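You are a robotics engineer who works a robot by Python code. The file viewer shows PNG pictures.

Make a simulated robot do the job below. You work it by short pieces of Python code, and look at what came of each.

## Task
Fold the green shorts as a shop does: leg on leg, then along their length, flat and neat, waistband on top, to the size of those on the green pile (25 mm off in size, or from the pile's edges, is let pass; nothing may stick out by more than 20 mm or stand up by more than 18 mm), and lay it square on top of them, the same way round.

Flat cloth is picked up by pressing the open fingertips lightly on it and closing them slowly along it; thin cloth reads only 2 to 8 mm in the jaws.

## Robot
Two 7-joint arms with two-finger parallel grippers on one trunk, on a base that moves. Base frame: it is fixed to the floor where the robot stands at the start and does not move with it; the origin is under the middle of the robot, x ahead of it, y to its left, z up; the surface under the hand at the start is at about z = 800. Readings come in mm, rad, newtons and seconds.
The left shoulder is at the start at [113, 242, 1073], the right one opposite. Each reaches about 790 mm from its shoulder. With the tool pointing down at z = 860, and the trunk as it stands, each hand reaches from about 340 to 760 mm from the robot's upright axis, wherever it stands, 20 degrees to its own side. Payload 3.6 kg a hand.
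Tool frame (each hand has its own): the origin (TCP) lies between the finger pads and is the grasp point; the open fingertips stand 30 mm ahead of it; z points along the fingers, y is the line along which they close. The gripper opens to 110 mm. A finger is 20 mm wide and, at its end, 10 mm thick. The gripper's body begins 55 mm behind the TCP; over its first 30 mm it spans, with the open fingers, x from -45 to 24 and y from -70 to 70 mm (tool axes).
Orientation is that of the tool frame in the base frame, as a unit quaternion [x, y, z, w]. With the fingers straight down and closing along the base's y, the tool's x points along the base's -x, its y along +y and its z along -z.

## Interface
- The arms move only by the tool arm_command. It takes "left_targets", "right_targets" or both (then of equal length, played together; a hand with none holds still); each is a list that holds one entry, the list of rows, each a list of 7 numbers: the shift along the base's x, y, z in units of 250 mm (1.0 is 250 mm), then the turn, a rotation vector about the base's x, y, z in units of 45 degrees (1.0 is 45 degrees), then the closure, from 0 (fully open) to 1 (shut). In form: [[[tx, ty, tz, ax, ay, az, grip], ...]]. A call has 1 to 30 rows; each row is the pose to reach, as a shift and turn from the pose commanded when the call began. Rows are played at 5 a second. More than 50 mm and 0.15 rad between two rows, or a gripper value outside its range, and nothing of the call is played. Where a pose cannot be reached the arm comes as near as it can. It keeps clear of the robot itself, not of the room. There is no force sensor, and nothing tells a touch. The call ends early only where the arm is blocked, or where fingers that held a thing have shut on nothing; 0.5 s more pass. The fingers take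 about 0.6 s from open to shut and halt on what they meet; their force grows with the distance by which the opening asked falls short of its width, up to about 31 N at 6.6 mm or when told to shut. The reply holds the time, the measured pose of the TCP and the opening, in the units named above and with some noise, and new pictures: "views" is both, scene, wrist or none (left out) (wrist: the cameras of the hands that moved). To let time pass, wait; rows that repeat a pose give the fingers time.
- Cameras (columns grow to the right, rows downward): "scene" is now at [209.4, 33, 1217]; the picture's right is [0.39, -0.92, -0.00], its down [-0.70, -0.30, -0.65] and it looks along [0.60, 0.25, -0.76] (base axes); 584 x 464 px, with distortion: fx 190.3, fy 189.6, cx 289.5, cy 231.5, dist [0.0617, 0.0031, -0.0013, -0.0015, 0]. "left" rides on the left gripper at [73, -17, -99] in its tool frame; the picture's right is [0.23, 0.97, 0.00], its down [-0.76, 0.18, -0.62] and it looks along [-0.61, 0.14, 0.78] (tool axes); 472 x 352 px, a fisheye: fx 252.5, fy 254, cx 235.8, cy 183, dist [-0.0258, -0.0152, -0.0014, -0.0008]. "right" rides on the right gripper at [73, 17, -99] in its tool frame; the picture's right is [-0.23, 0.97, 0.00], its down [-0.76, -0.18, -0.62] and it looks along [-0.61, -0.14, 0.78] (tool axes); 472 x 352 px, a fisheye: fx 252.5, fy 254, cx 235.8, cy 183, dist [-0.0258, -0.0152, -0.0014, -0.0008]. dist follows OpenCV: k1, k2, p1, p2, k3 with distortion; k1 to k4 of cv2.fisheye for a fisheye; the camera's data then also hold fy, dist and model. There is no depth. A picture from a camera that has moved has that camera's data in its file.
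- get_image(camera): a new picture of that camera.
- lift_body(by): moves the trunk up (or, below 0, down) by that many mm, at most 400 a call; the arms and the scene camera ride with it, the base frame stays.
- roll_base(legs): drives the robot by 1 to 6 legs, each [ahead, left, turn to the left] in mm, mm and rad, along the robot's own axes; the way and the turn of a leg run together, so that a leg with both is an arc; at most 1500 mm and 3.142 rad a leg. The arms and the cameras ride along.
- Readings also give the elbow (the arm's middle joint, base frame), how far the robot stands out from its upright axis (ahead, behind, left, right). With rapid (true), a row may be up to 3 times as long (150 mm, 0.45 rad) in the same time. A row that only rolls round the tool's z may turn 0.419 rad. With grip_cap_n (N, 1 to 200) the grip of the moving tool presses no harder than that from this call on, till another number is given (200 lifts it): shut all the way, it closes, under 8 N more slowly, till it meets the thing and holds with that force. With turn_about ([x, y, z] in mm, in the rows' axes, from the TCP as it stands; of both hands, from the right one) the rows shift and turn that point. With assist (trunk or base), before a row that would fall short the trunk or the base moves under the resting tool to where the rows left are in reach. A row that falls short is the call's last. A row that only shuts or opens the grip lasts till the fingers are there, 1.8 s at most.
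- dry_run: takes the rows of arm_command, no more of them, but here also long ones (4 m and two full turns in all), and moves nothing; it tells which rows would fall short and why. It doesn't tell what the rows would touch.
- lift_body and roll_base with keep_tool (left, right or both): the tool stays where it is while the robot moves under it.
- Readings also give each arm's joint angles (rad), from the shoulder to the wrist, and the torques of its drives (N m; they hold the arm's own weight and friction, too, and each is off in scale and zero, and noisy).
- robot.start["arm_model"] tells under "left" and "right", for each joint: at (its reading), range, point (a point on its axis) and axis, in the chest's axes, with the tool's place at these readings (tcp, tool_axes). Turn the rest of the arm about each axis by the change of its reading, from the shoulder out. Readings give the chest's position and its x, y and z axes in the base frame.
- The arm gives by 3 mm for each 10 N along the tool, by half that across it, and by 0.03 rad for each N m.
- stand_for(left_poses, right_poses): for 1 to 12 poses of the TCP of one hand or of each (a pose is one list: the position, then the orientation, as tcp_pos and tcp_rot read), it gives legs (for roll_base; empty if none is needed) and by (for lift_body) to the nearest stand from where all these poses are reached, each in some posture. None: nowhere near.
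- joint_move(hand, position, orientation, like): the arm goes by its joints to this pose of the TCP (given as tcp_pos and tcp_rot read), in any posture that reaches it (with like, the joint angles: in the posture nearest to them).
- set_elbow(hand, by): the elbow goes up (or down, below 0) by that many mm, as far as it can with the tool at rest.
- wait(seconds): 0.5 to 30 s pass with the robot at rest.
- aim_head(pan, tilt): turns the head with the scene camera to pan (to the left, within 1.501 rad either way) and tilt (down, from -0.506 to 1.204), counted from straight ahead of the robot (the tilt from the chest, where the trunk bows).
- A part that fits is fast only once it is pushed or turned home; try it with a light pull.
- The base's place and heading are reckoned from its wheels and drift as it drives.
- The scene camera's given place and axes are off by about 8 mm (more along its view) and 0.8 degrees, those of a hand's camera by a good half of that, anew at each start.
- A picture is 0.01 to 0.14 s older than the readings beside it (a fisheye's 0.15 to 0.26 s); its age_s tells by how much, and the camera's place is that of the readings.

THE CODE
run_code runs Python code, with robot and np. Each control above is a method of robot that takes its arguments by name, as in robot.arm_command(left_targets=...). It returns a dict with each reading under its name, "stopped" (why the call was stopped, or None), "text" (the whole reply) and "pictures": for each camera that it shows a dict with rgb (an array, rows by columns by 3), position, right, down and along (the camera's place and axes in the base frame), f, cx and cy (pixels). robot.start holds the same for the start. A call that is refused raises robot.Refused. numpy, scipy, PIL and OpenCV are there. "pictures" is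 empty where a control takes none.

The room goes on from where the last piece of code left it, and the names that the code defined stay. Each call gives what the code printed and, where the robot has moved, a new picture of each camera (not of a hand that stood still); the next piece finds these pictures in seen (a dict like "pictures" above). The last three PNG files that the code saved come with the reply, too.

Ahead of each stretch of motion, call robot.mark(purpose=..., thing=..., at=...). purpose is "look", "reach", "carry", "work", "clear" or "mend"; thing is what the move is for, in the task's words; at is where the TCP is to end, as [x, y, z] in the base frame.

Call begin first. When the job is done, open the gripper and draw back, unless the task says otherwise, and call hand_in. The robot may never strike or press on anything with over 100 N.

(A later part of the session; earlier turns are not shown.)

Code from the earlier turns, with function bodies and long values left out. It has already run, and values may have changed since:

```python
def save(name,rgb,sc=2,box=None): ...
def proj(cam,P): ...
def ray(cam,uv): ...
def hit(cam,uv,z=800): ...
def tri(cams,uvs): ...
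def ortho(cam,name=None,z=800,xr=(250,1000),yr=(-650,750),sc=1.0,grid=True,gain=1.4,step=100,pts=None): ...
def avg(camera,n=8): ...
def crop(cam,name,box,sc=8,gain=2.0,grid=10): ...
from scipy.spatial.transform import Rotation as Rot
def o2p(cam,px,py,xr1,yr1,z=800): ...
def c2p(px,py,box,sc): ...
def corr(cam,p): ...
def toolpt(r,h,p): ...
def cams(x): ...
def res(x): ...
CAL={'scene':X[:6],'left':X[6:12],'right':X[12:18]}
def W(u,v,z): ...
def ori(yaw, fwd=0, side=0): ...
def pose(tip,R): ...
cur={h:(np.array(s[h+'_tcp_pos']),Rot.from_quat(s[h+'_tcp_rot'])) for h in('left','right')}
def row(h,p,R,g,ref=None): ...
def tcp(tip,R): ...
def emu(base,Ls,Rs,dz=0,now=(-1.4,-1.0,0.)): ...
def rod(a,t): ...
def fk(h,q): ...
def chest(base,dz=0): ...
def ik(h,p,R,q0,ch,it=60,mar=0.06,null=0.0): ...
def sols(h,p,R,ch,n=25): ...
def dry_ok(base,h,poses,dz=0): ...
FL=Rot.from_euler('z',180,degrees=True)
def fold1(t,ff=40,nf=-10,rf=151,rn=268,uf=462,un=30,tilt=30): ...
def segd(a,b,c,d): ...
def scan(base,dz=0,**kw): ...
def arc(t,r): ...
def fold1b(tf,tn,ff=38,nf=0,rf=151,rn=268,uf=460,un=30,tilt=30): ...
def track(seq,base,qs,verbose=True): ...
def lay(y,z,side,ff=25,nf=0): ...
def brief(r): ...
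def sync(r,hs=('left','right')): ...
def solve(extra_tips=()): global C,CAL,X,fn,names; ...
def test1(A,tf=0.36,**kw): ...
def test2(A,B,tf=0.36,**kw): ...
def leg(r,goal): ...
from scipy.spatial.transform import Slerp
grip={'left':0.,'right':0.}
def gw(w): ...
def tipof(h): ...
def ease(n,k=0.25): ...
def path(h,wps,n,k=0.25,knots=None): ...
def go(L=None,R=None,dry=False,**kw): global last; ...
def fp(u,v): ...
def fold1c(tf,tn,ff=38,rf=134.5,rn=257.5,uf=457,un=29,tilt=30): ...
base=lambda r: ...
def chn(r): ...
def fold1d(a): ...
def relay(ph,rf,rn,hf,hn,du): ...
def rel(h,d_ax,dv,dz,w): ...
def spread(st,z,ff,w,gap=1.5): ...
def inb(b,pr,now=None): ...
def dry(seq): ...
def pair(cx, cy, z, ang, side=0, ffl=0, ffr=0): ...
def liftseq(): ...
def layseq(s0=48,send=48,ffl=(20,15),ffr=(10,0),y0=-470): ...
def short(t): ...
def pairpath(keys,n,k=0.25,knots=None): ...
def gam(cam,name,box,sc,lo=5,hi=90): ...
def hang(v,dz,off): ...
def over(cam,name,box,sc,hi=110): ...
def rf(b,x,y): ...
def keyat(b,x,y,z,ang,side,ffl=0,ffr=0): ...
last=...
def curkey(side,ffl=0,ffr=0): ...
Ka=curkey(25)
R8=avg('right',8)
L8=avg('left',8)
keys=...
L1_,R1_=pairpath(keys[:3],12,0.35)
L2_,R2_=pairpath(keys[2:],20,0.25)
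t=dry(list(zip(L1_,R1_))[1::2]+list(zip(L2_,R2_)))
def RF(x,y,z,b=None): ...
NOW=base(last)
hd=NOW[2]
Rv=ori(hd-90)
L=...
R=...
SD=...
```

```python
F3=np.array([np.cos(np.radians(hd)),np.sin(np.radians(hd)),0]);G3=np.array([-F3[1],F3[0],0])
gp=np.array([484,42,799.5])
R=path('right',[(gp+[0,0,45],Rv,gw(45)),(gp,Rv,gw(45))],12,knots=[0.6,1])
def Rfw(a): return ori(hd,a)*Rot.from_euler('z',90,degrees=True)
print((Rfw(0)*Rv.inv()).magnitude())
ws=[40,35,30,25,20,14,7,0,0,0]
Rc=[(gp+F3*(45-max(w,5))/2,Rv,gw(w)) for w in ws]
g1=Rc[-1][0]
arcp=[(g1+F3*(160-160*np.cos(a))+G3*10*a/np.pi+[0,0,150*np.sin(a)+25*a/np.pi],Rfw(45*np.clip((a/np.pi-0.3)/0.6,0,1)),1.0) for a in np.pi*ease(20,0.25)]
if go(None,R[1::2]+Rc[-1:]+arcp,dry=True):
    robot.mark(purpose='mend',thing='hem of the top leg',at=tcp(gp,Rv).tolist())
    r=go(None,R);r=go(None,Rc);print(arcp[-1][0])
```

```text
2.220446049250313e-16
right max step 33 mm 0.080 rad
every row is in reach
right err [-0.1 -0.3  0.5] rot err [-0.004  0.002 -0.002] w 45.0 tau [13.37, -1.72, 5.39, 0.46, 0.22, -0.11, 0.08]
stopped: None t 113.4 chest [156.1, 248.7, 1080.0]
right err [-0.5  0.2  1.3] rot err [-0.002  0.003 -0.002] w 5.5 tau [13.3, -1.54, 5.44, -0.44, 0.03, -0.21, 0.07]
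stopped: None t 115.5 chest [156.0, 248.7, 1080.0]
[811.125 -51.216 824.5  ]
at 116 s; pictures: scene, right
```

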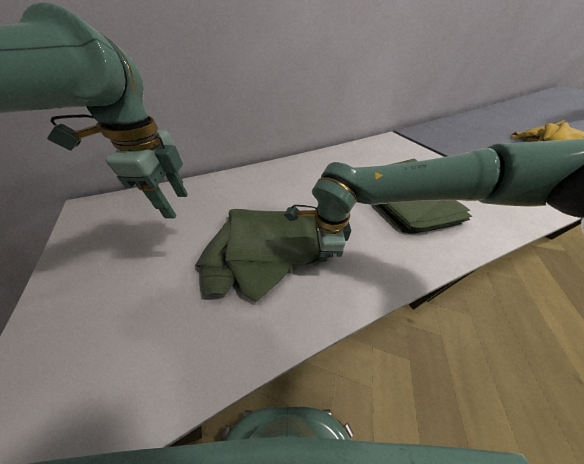

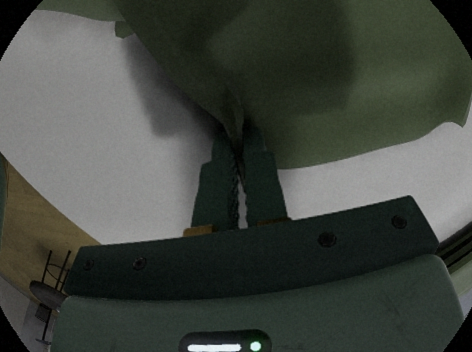

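```python
robot.mark(purpose='mend',thing='hem of the top leg',at=tcp(*arcp[-1][:2]).tolist())
r=go(None,arcp)
SD=avg('scene',12)
ortho(corr(SD,CAL['scene']),'a.png',z=812,xr=(380,900),yr=(-120,420),sc=2.3,step=50,gain=2)
gam(SD,'b.png',(180,160,360,320),7,hi=120)
```

```text
right err [0.1 0.2 0.3] rot err [-0.003  0.002 -0.003] w 5.3 tau [17.9, -1.29, 3.8, -1.28, -0.41, -0.62, 0.1]
stopped: None t 119.8 chest [156.4, 248.7, 1079.9]
at 120 s; pictures: scene, right, a.png, b.png
```

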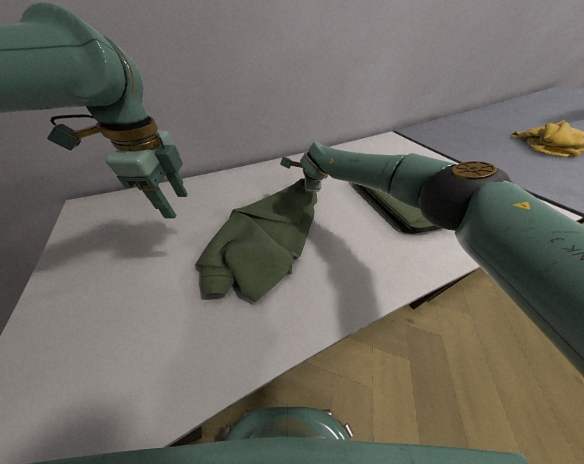

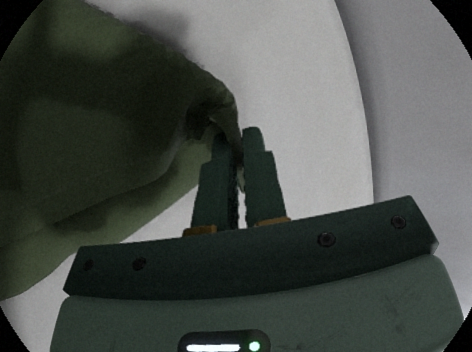

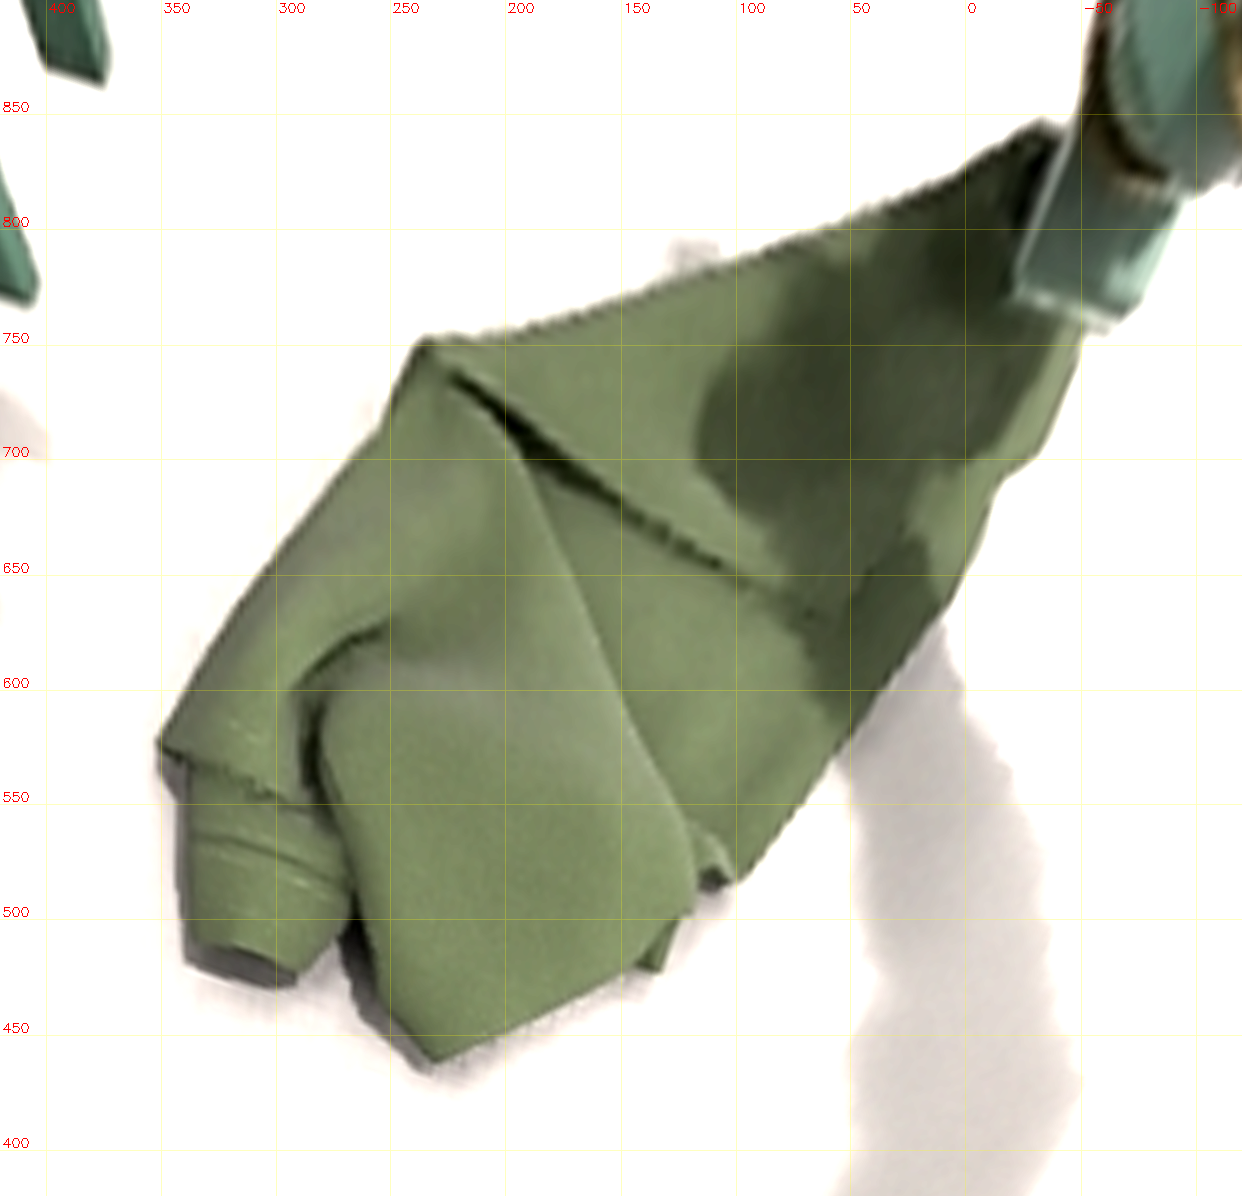

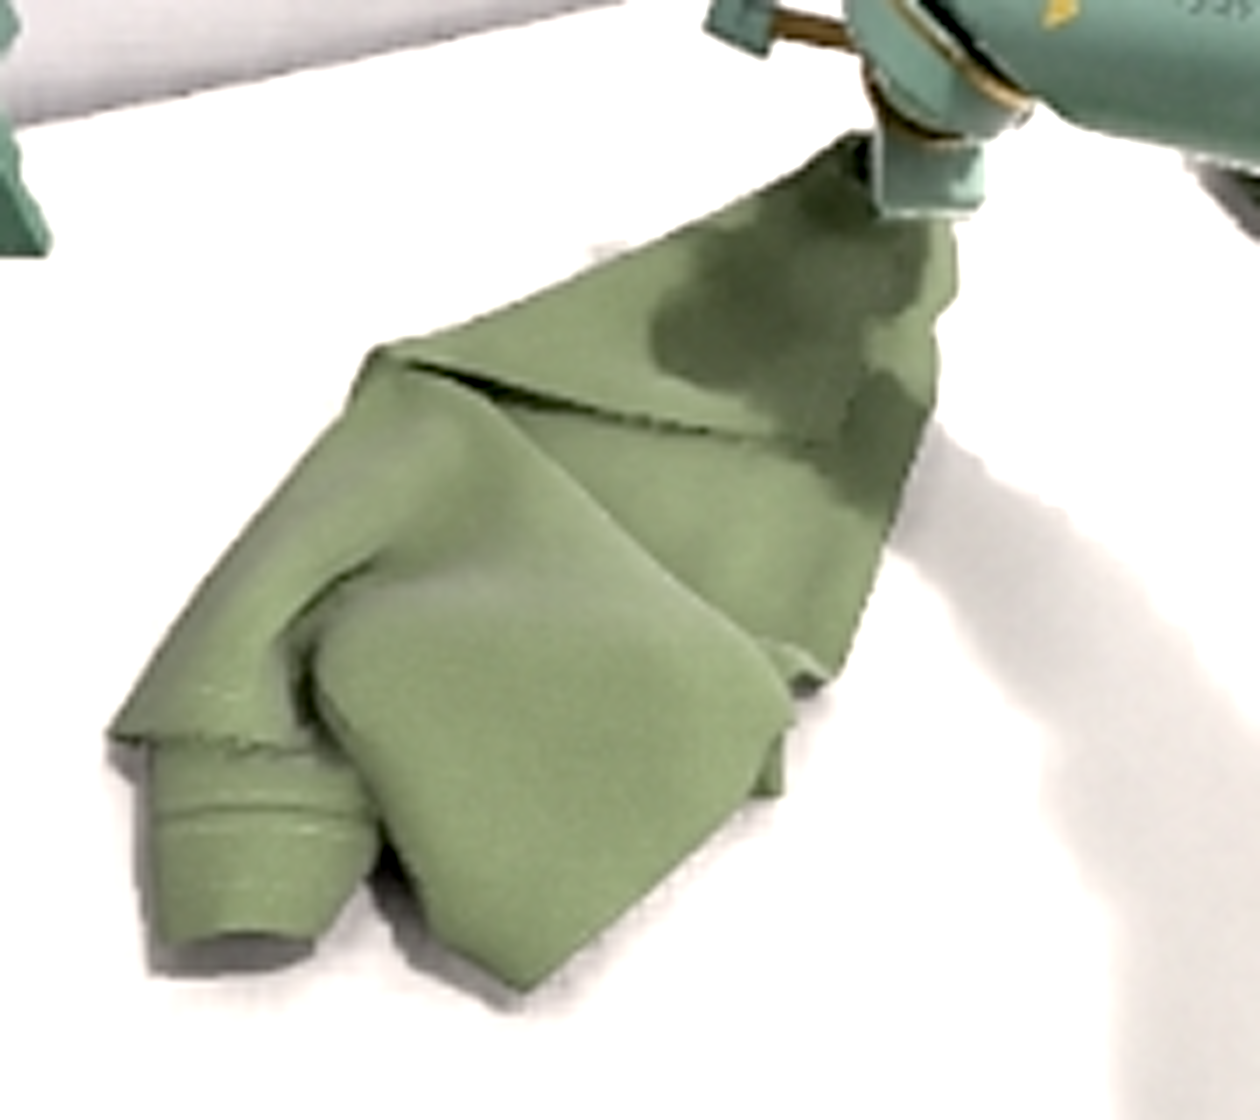

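```python
Rt=ori(-3)*FL;gp=np.array([450,226,802.5])
R=path('right',[(tipof('right')+[0,0,6],cur['right'][1],gw(30)),(tipof('right')+[-25,5,70],cur['right'][1],gw(45)),(np.array([600,110,930]),ori(-60,15)*FL*Rot.from_euler('z',0),gw(70)),(gp+[0,0,75],Rt,gw(75))],24,knots=[0.1,0.24,0.6,1],k=0.2)
mid=Slerp([0,1],Rot.concatenate([cur['right'][1],Rt]))(0.5)
R=path('right',[(tipof('right')+[0,0,6],cur['right'][1],gw(30)),(tipof('right')+[-25,5,70],cur['right'][1],gw(45)),(np.array([600,110,930]),mid,gw(70)),(gp+[0,0,75],Rt,gw(75))],24,knots=[0.1,0.24,0.62,1],k=0.2)
if go(None,R,dry=True):
    robot.mark(purpose='mend',thing='hem of the inner leg',at=tcp(gp,Rt).tolist())
    r=go(None,R);R9=avg('right',8)
    gam(R9,'a.png',(60,0,420,240),4,hi=120)
    ortho(corr(R9,CAL['right']),'b.png',z=815,xr=(380,620),yr=(80,400),sc=3.5,step=20,gain=2.2,pts=[gp+[0,37,0],gp-[0,37,0]])
```

```text
right max step 37 mm 0.096 rad
every row is in reach
right err [-0.4 -0.3  0.2] rot err [-0.    -0.002  0.002] w 74.1 tau [12.27, -1.52, 5.97, -0.24, 0.01, -0.06, 0.03]
stopped: None t 125.2 chest [156.0, 248.8, 1080.3]
at 125 s; pictures: scene, right, a.png, b.png
```

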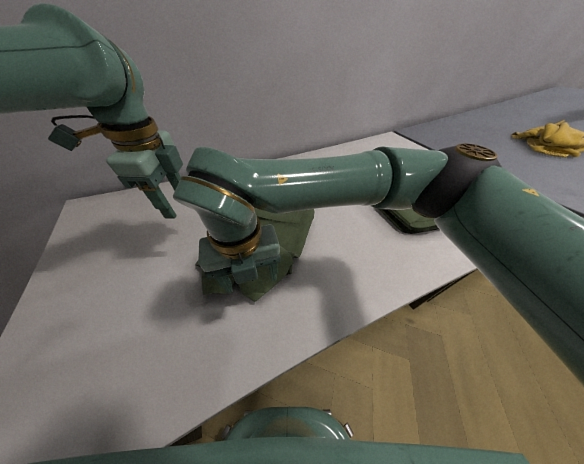

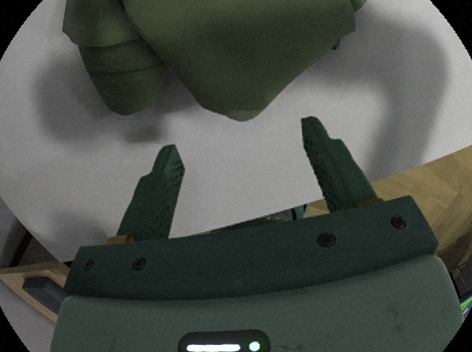

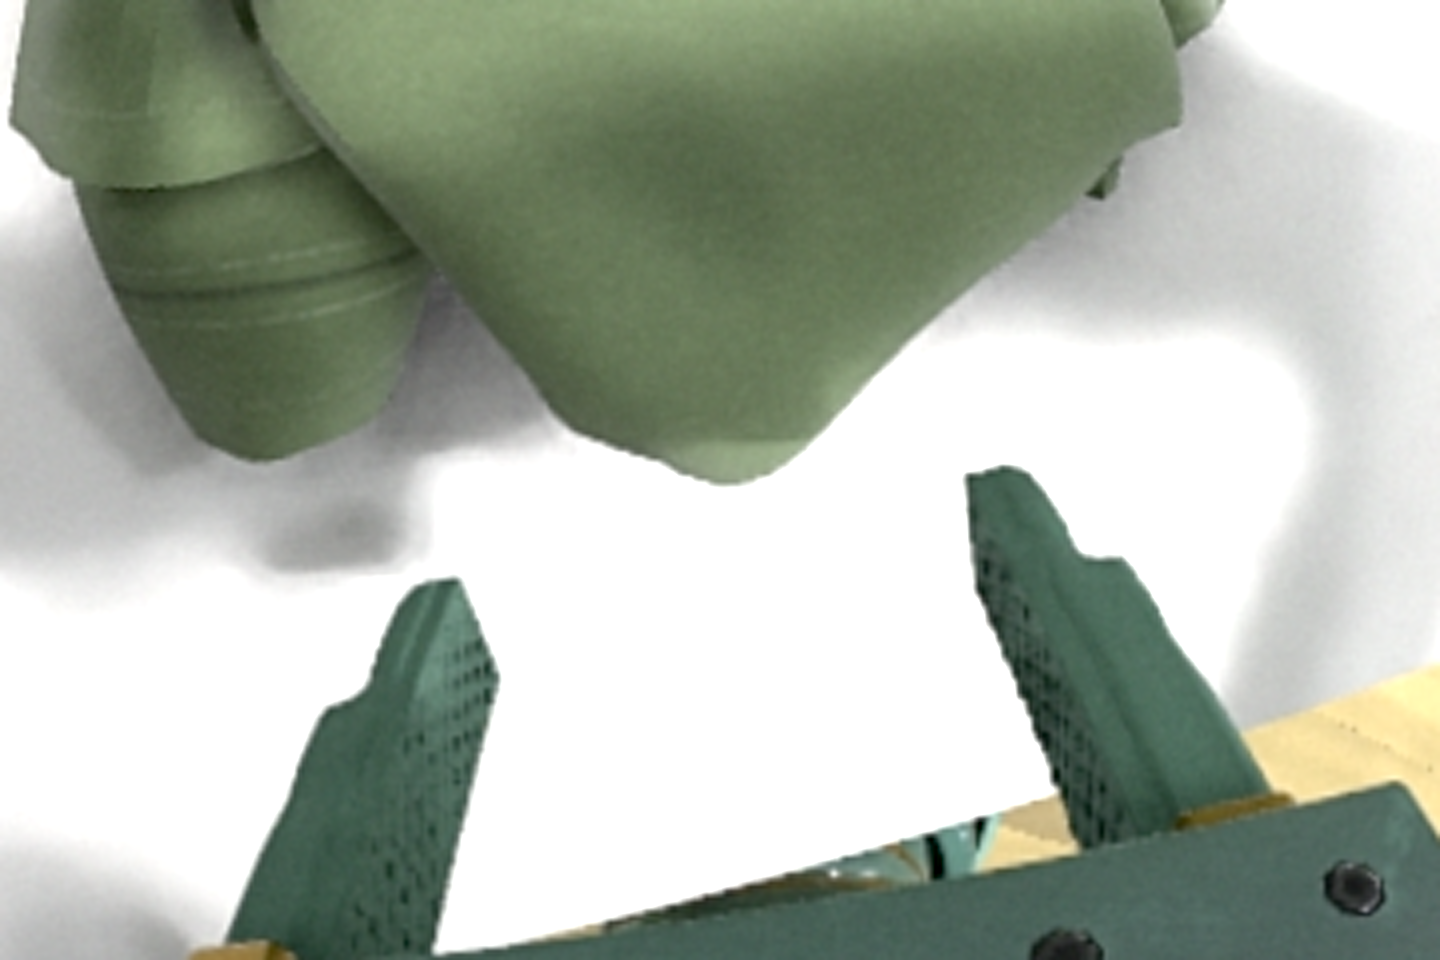

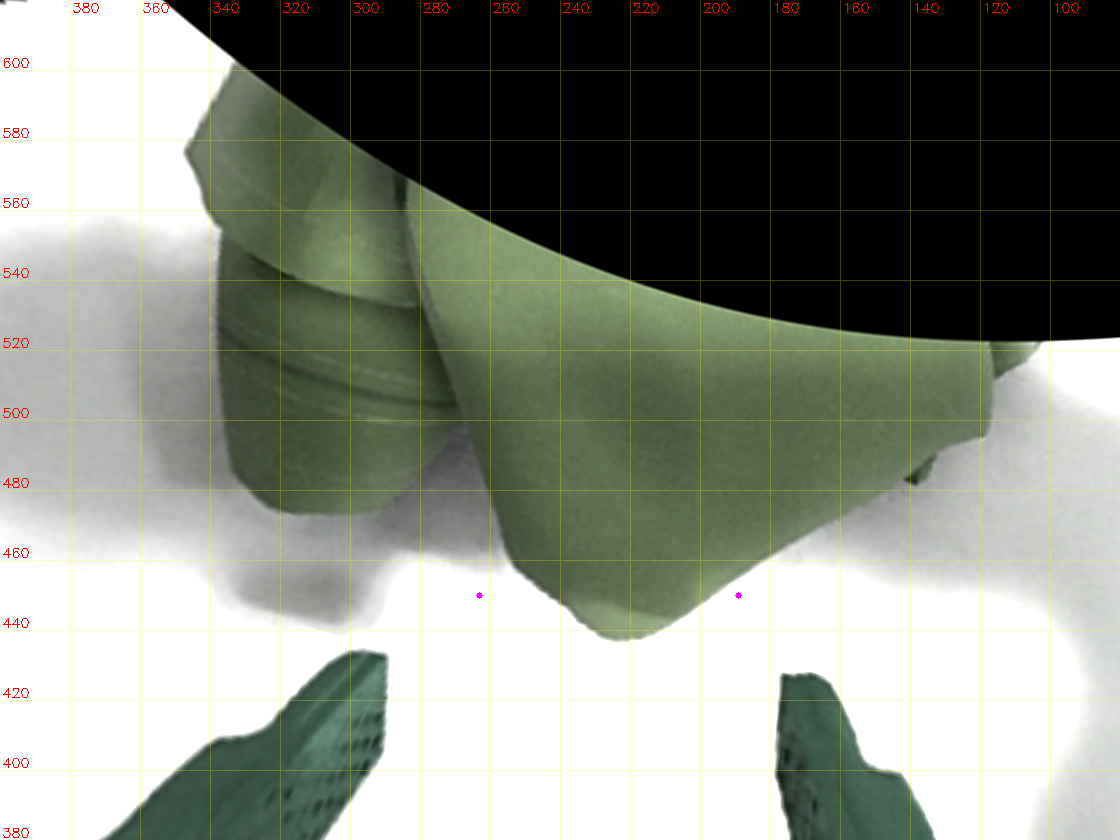

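```python
gp=np.array([456,223,803.])
R=path('right',[(gp+[0,0,25],Rt,gw(82)),(gp,Rt,gw(82))],8,knots=[0.6,1])+[(gp,Rt,gw(w)) for w in(72,60,48,36,24,12,0,0,0)]
r=go(None,R)
g1=gp.copy()
Rm=ori(-10,10)*FL
R=path('right',[(g1+[15,-5,70],Rt,1.0),(np.array([560,130,985.]),Rm,1.0)],14,knots=[0.4,1])
if go(None,R,dry=True):
    r=go(None,R);SD=avg('scene',8);gam(SD,'b.png',(160,100,400,330),5,hi=120)
```

```text
right err [ 0.5 -0.2  0.3] rot err [-0.004  0.008  0.002] w 8.6 tau [11.9, -2.68, 6.25, 0.38, 0.09, -0.2, 0.06]
stopped: None t 134.8 chest [156.5, 248.7, 1079.3]
right max step 28 mm 0.031 rad
every row is in reach
right err [ 0.1 -0.4 -0. ] rot err [-0.003  0.006  0.003] w 4.2 tau [14.49, -0.53, 6.4, -1.38, -0.19, -0.31, 0.11]
stopped: None t 138.1 chest [156.6, 248.7, 1079.3]
at 138 s; pictures: scene, right, b.png
```

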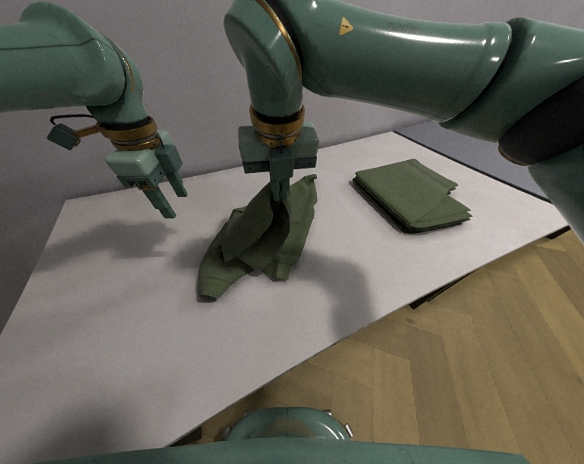

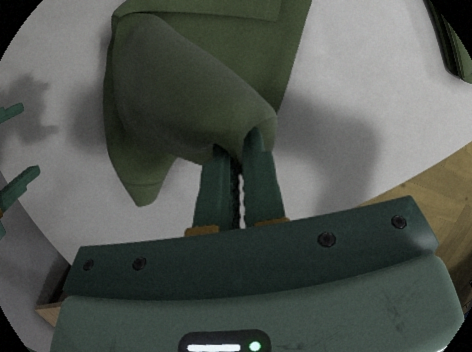

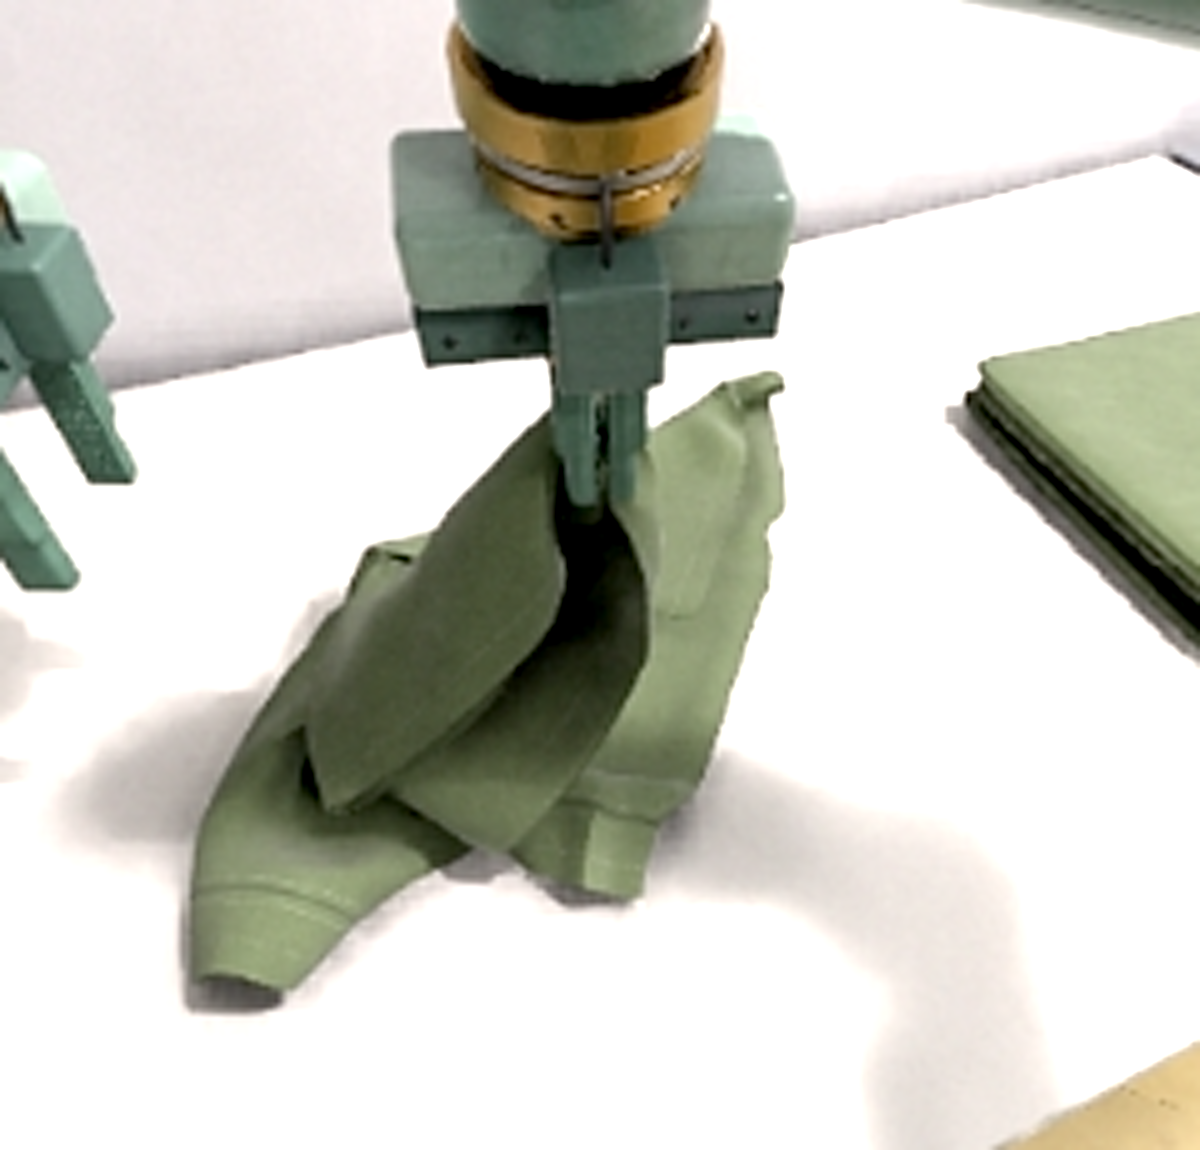

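```python
R=path('right',[(np.array([690,40,1000.]),ori(-15,22)*FL,1.0),(np.array([815,-45,860.]),ori(-18,42)*FL,1.0)],16,knots=[0.45,1])
if go(None,R,dry=True):
    robot.mark(purpose='mend',thing='hem of the inner leg',at=tcp(*R[-1][:2]).tolist())
    r=go(None,R);SD=avg('scene',10)
    ortho(corr(SD,CAL['scene']),'a.png',z=812,xr=(380,900),yr=(-120,420),sc=2.3,step=50,gain=2)
    gam(SD,'b.png',(180,160,360,320),7,hi=120)
```

```text
right max step 33 mm 0.049 rad
every row is in reach
right err [-0.7  0.4 -0.4] rot err [0.    0.002 0.   ] w 4.2 tau [18.66, -0.91, 4.31, 0.13, -0.5, -0.83, 0.14]
stopped: None t 142.0 chest [156.3, 248.8, 1079.8]
at 142 s; pictures: scene, right, a.png, b.png
```

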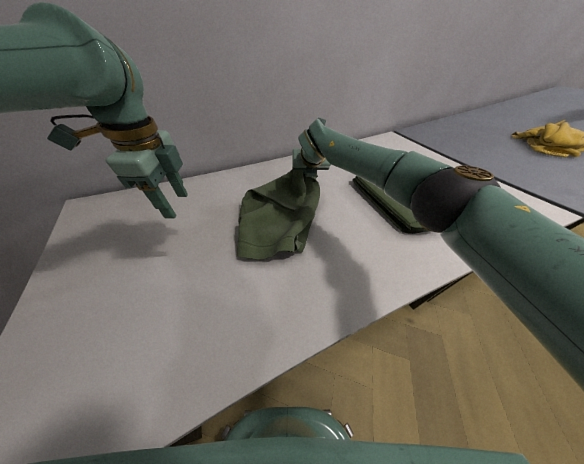

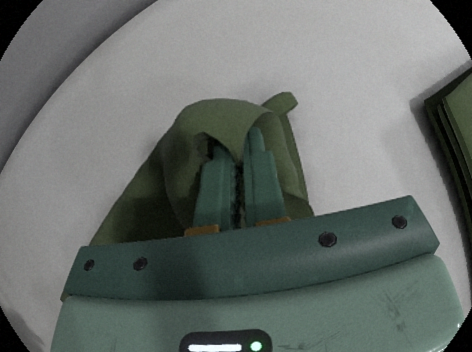

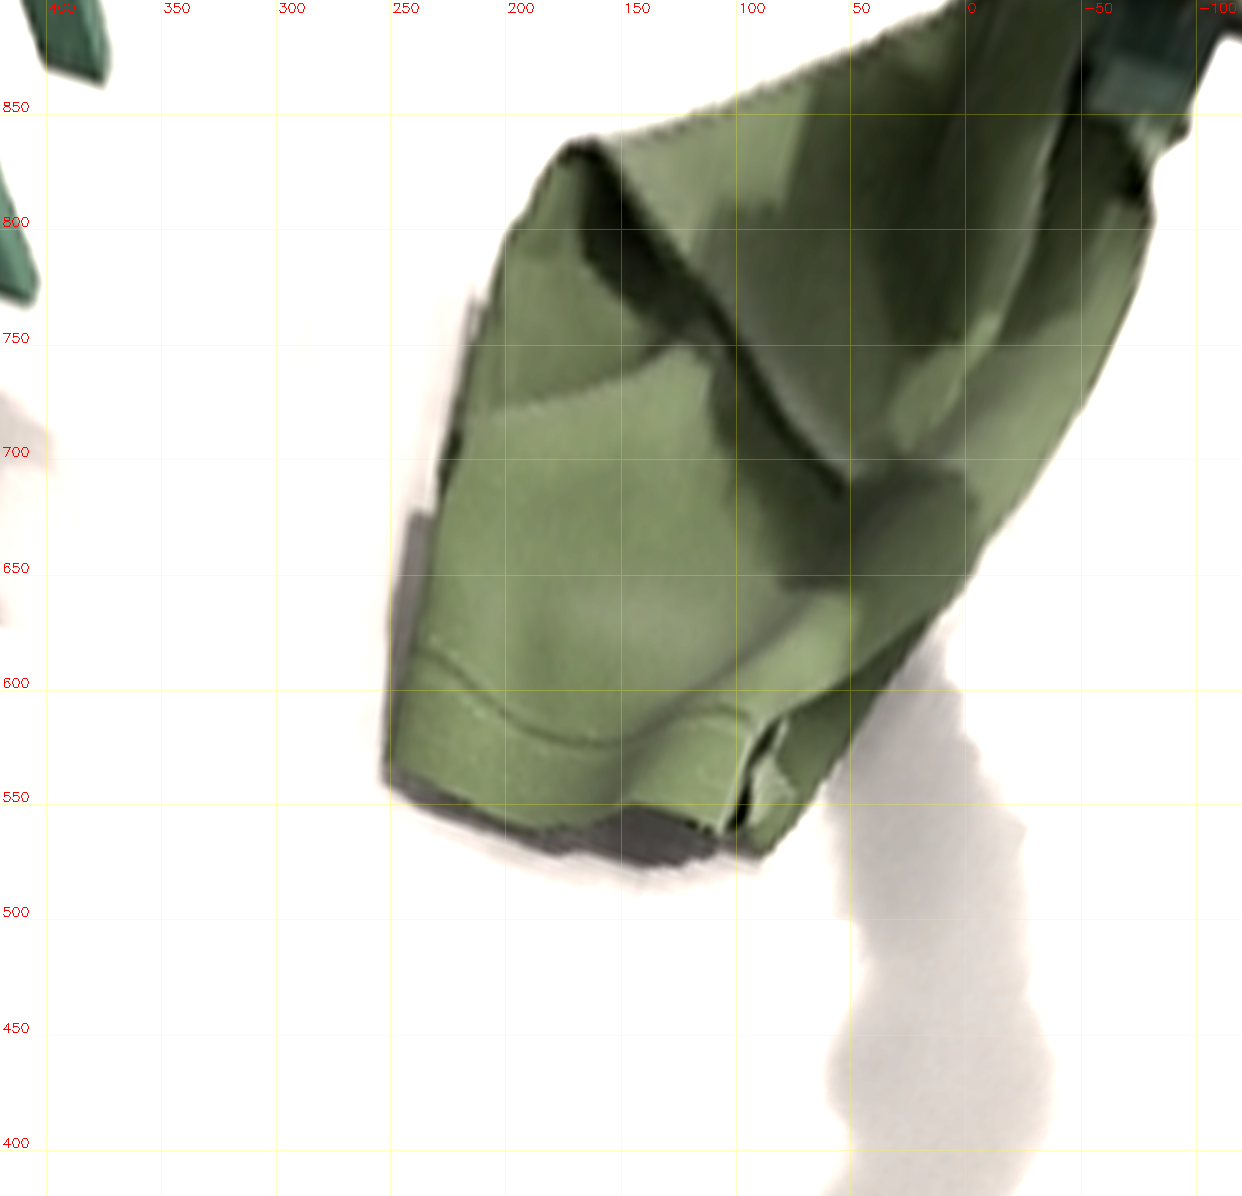

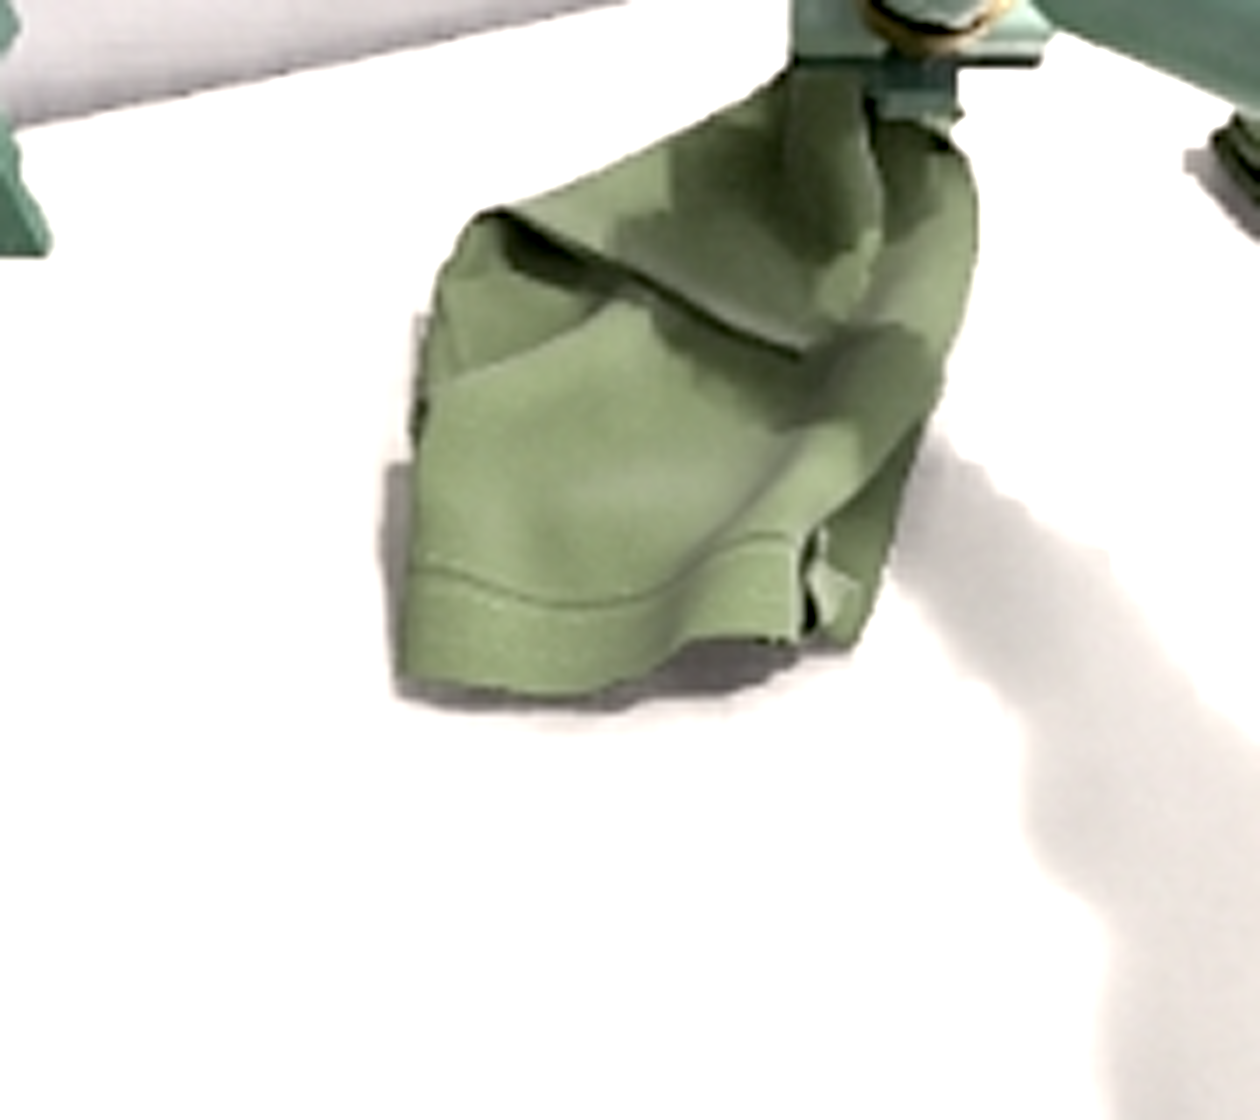

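```python
RlW=ori(-12-90);RrW=ori(-12+90)
hR=np.array([535,85,900.]);hL=np.array([560,250,900.])
sl=Slerp([0,1],Rot.concatenate([cur['right'][1],RrW]))
R=path('right',[(tipof('right')+[0,0,2],cur['right'][1],gw(45)),(tipof('right')+[-45,12,65],cur['right'][1],gw(55)),(np.array([640,30,950]),sl(0.55),gw(70)),(hR,RrW,gw(80))],24,knots=[0.12,0.3,0.65,1],k=0.2)
L=[(tipof('left'),cur['left'][1],grip['left'])]*10+path('left',[(hL,RlW,gw(80))],14)
if go(L,R,dry=True):
    robot.mark(purpose='mend',thing='waistband of the green shorts',at=tcp(hR,RrW).tolist())
    r=go(L,R);brief(r);SD=avg('scene',10);R9=avg('right',8);L9=avg('left',8)
    gam(SD,'a.png',(200,170,350,290),8,hi=120);gam(R9,'b.png',(80,0,440,240),4,hi=110);gam(L9,'c.png',(80,0,440,240),4,hi=110)
```

```text
left max step 11 mm 0.009 rad
right max step 28 mm 0.123 rad
every row is in reach
left err [ 0.4 -0.5 -0.3] rot err [ 0.002  0.001 -0.003] w 78.3 tau [17.25, 0.12, 5.95, -2.05, 0.0, -0.03, -0.09]
right err [-0.1 -0.7 -0.1] rot err [-0.     0.     0.001] w 80.2 tau [14.41, -1.49, 6.02, 0.33, 0.11, -0.17, 0.05]
stopped: None t 147.6 chest [156.3, 248.6, 1079.8]
stopped: None t 147.6 base [63.2, 276.5, -0.307] chest [156.3, 248.6, 1079.8]
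left [560.4, 249.5, 929.7] [0.778, 0.628, 0.0, -0.001] w 78.3 q [2.112, 0.6, -1.758, 1.944, 2.323, -1.768, 0.387] tau [17.25, 0.12, 5.95, -2.05, 0.0, -0.03, -0.09]
right [534.9, 84.3, 929.9] [-0.63, 0.777, 0.0, 0.0] w 80.2 q [1.784, 0.316, -1.365, 1.689, -2.375, 2.203, 2.054] tau [14.41, -1.49, 6.02, 0.33, 0.11, -0.17, 0.05]
at 148 s; pictures: scene, right, left, a.png, b.png, c.png
```

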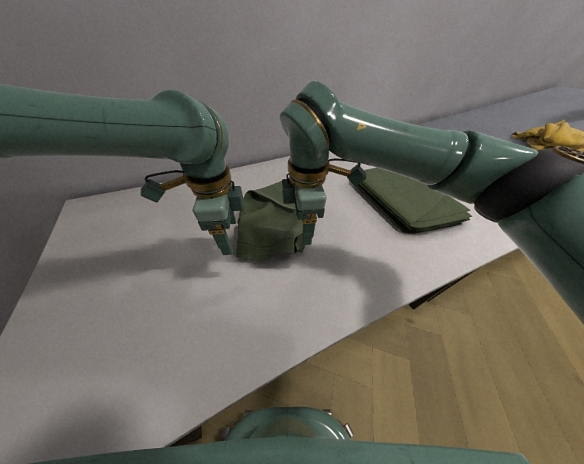

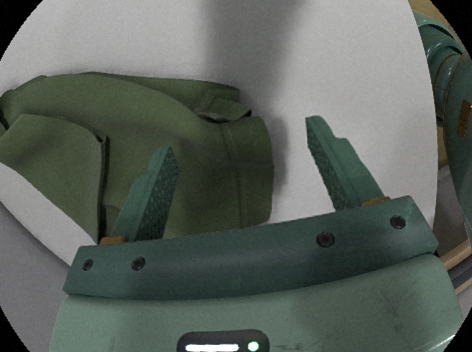

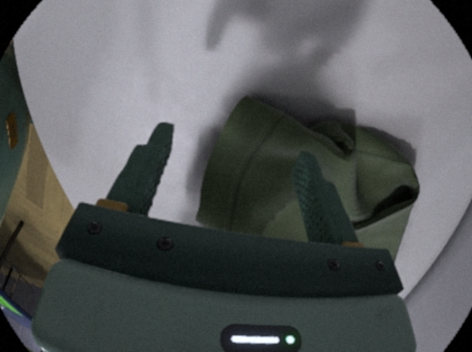

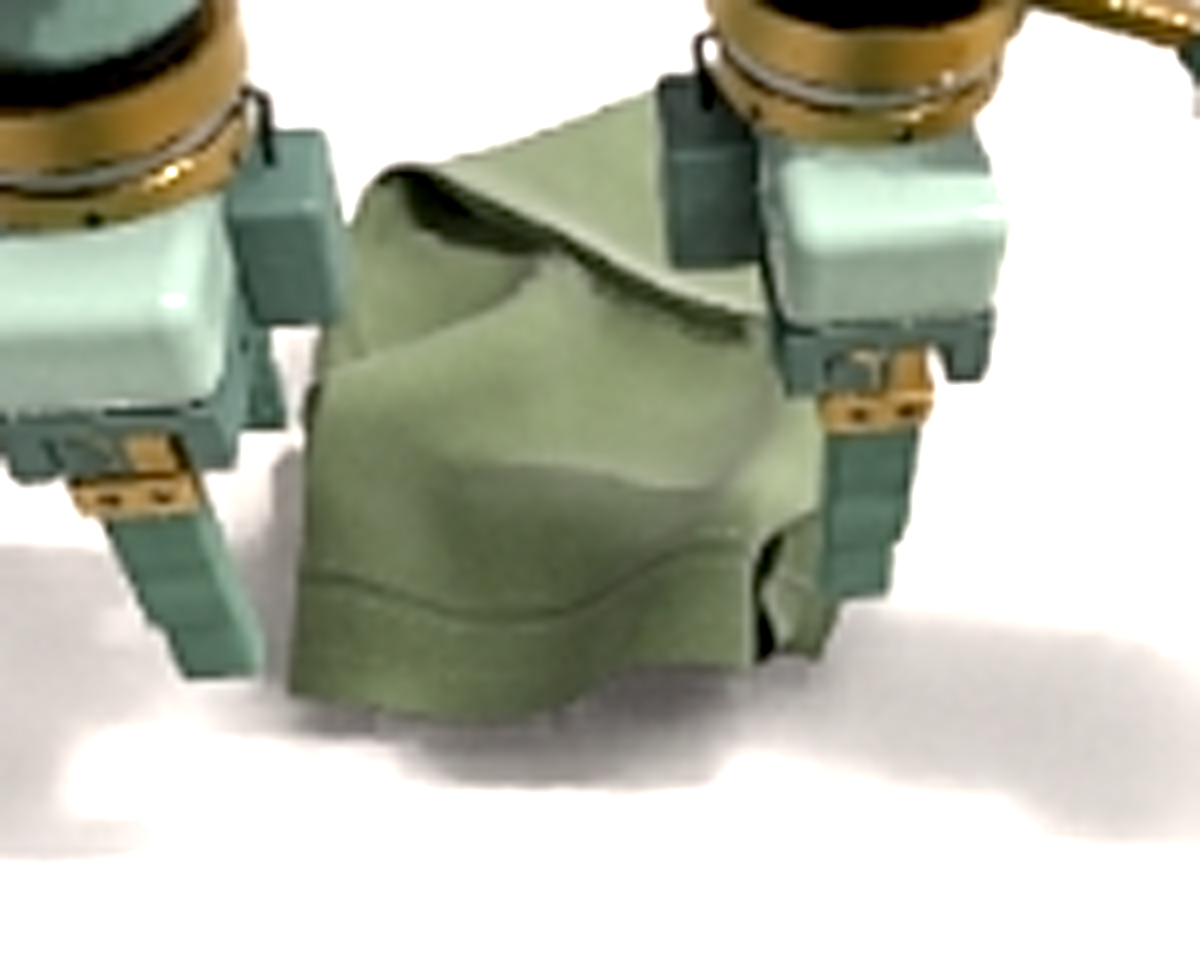

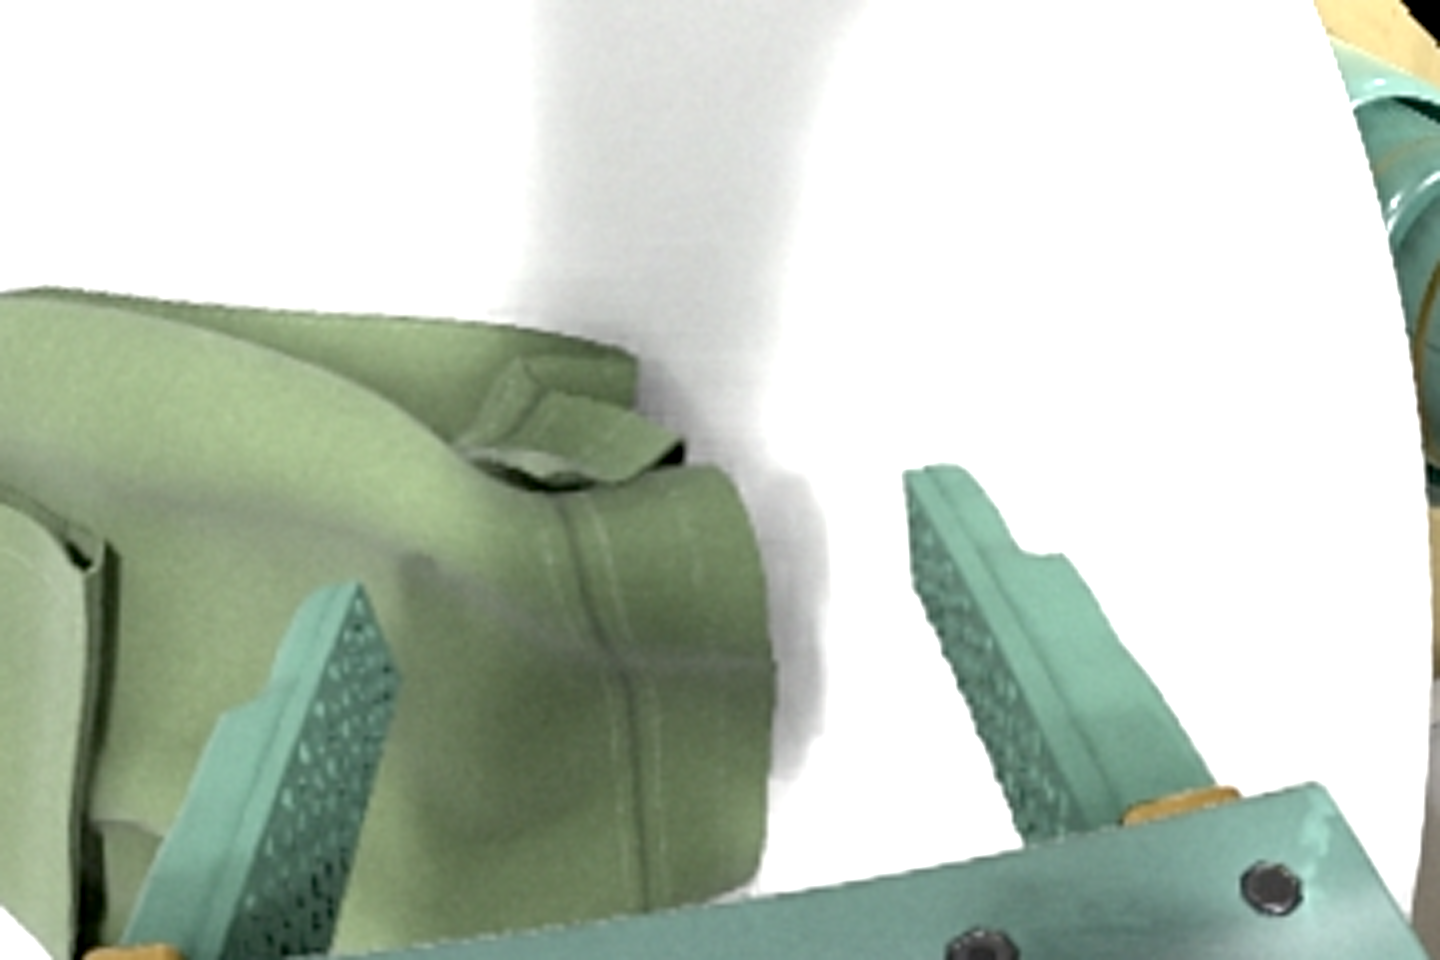

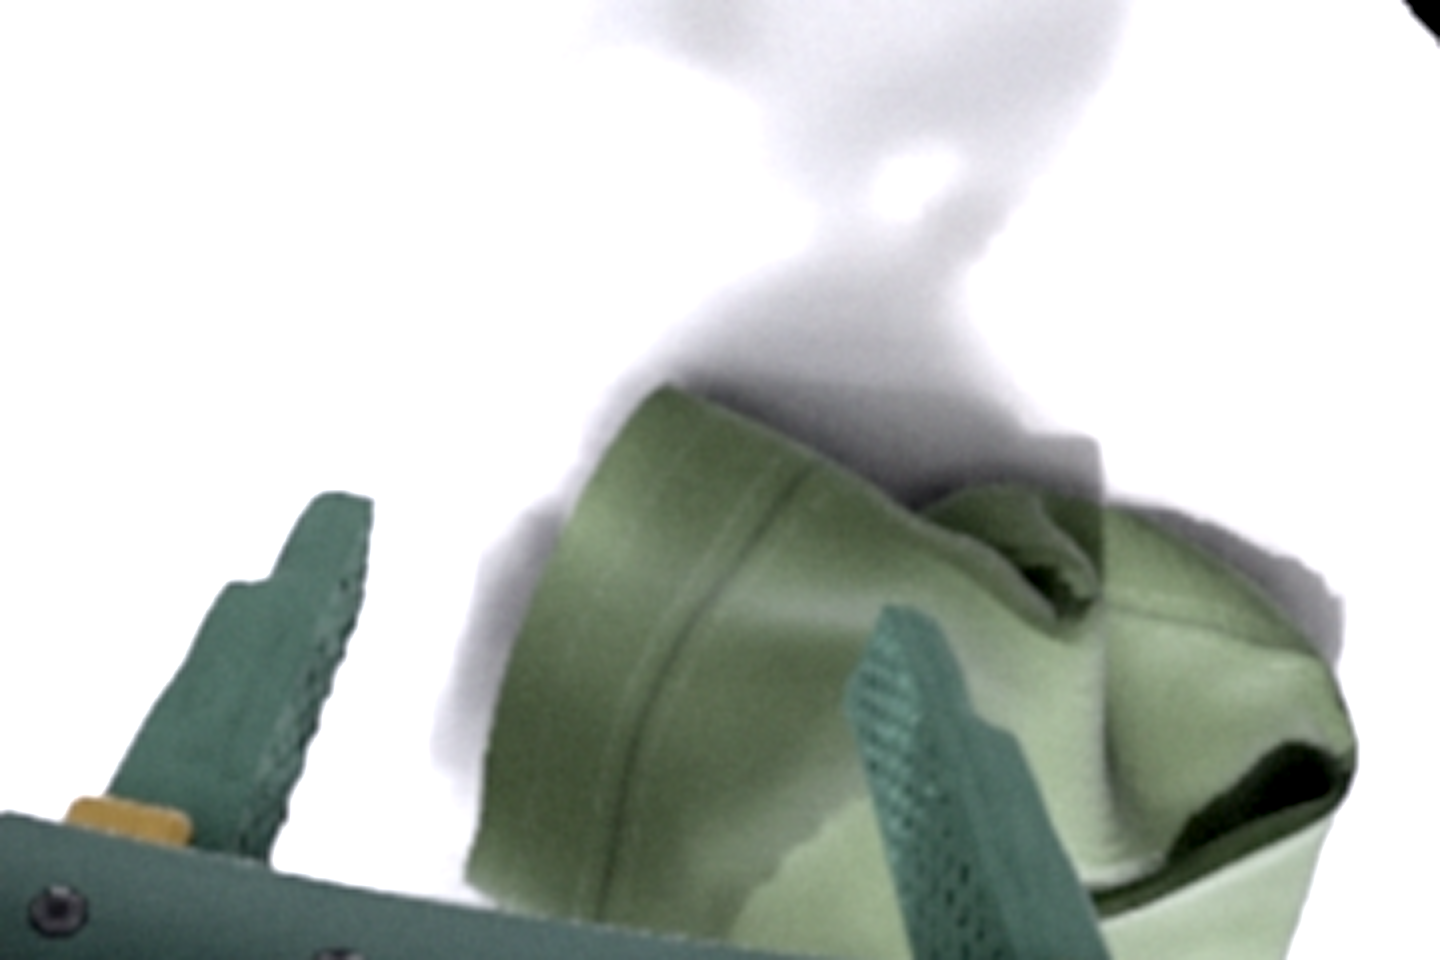

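```python
R9=avg('right',30);L9=avg('left',30)
gam(R9,'a.png',(170,60,300,230),8,lo=15,hi=95);gam(L9,'b.png',(185,85,375,235),7,lo=15,hi=90)
cS=corr(SD,CAL['scene']);cL=corr(L9,CAL['left']);cR=corr(R9,CAL['right'])
print(tri([cS,cL],[c2p(292,692,(200,170),8),c2p(668,385,(80,0),4)]),tri([cS,cR],[c2p(755,663,(200,170),8),c2p(722,470,(80,0),4)]),tri([cS,cR],[c2p(820,657,(200,170),8),c2p(637,357,(80,0),4)]),tri([cS,cL,cR],[c2p(470,720,(200,170),8),c2p(495,740,(80,0),4),c2p(770,770,(80,0),4)]))
```

```text
(array([568.564, 253.455, 812.953]), [np.float64(0.5260937629369219), np.float64(0.5260937629369666)]) (array([525.277, 108.356, 821.467]), [np.float64(1.7663570134990354), np.float64(1.766357013499014)]) (array([533.756,  81.764, 801.666]), [np.float64(1.4552599654224458), np.float64(1.4552599654226008)]) (array([532.481, 187.264, 838.664]), [np.float64(16.11911652583336), np.float64(11.783167498423538), np.float64(10.922734468990786)])
at 148 s; pictures: a.png, b.png
```

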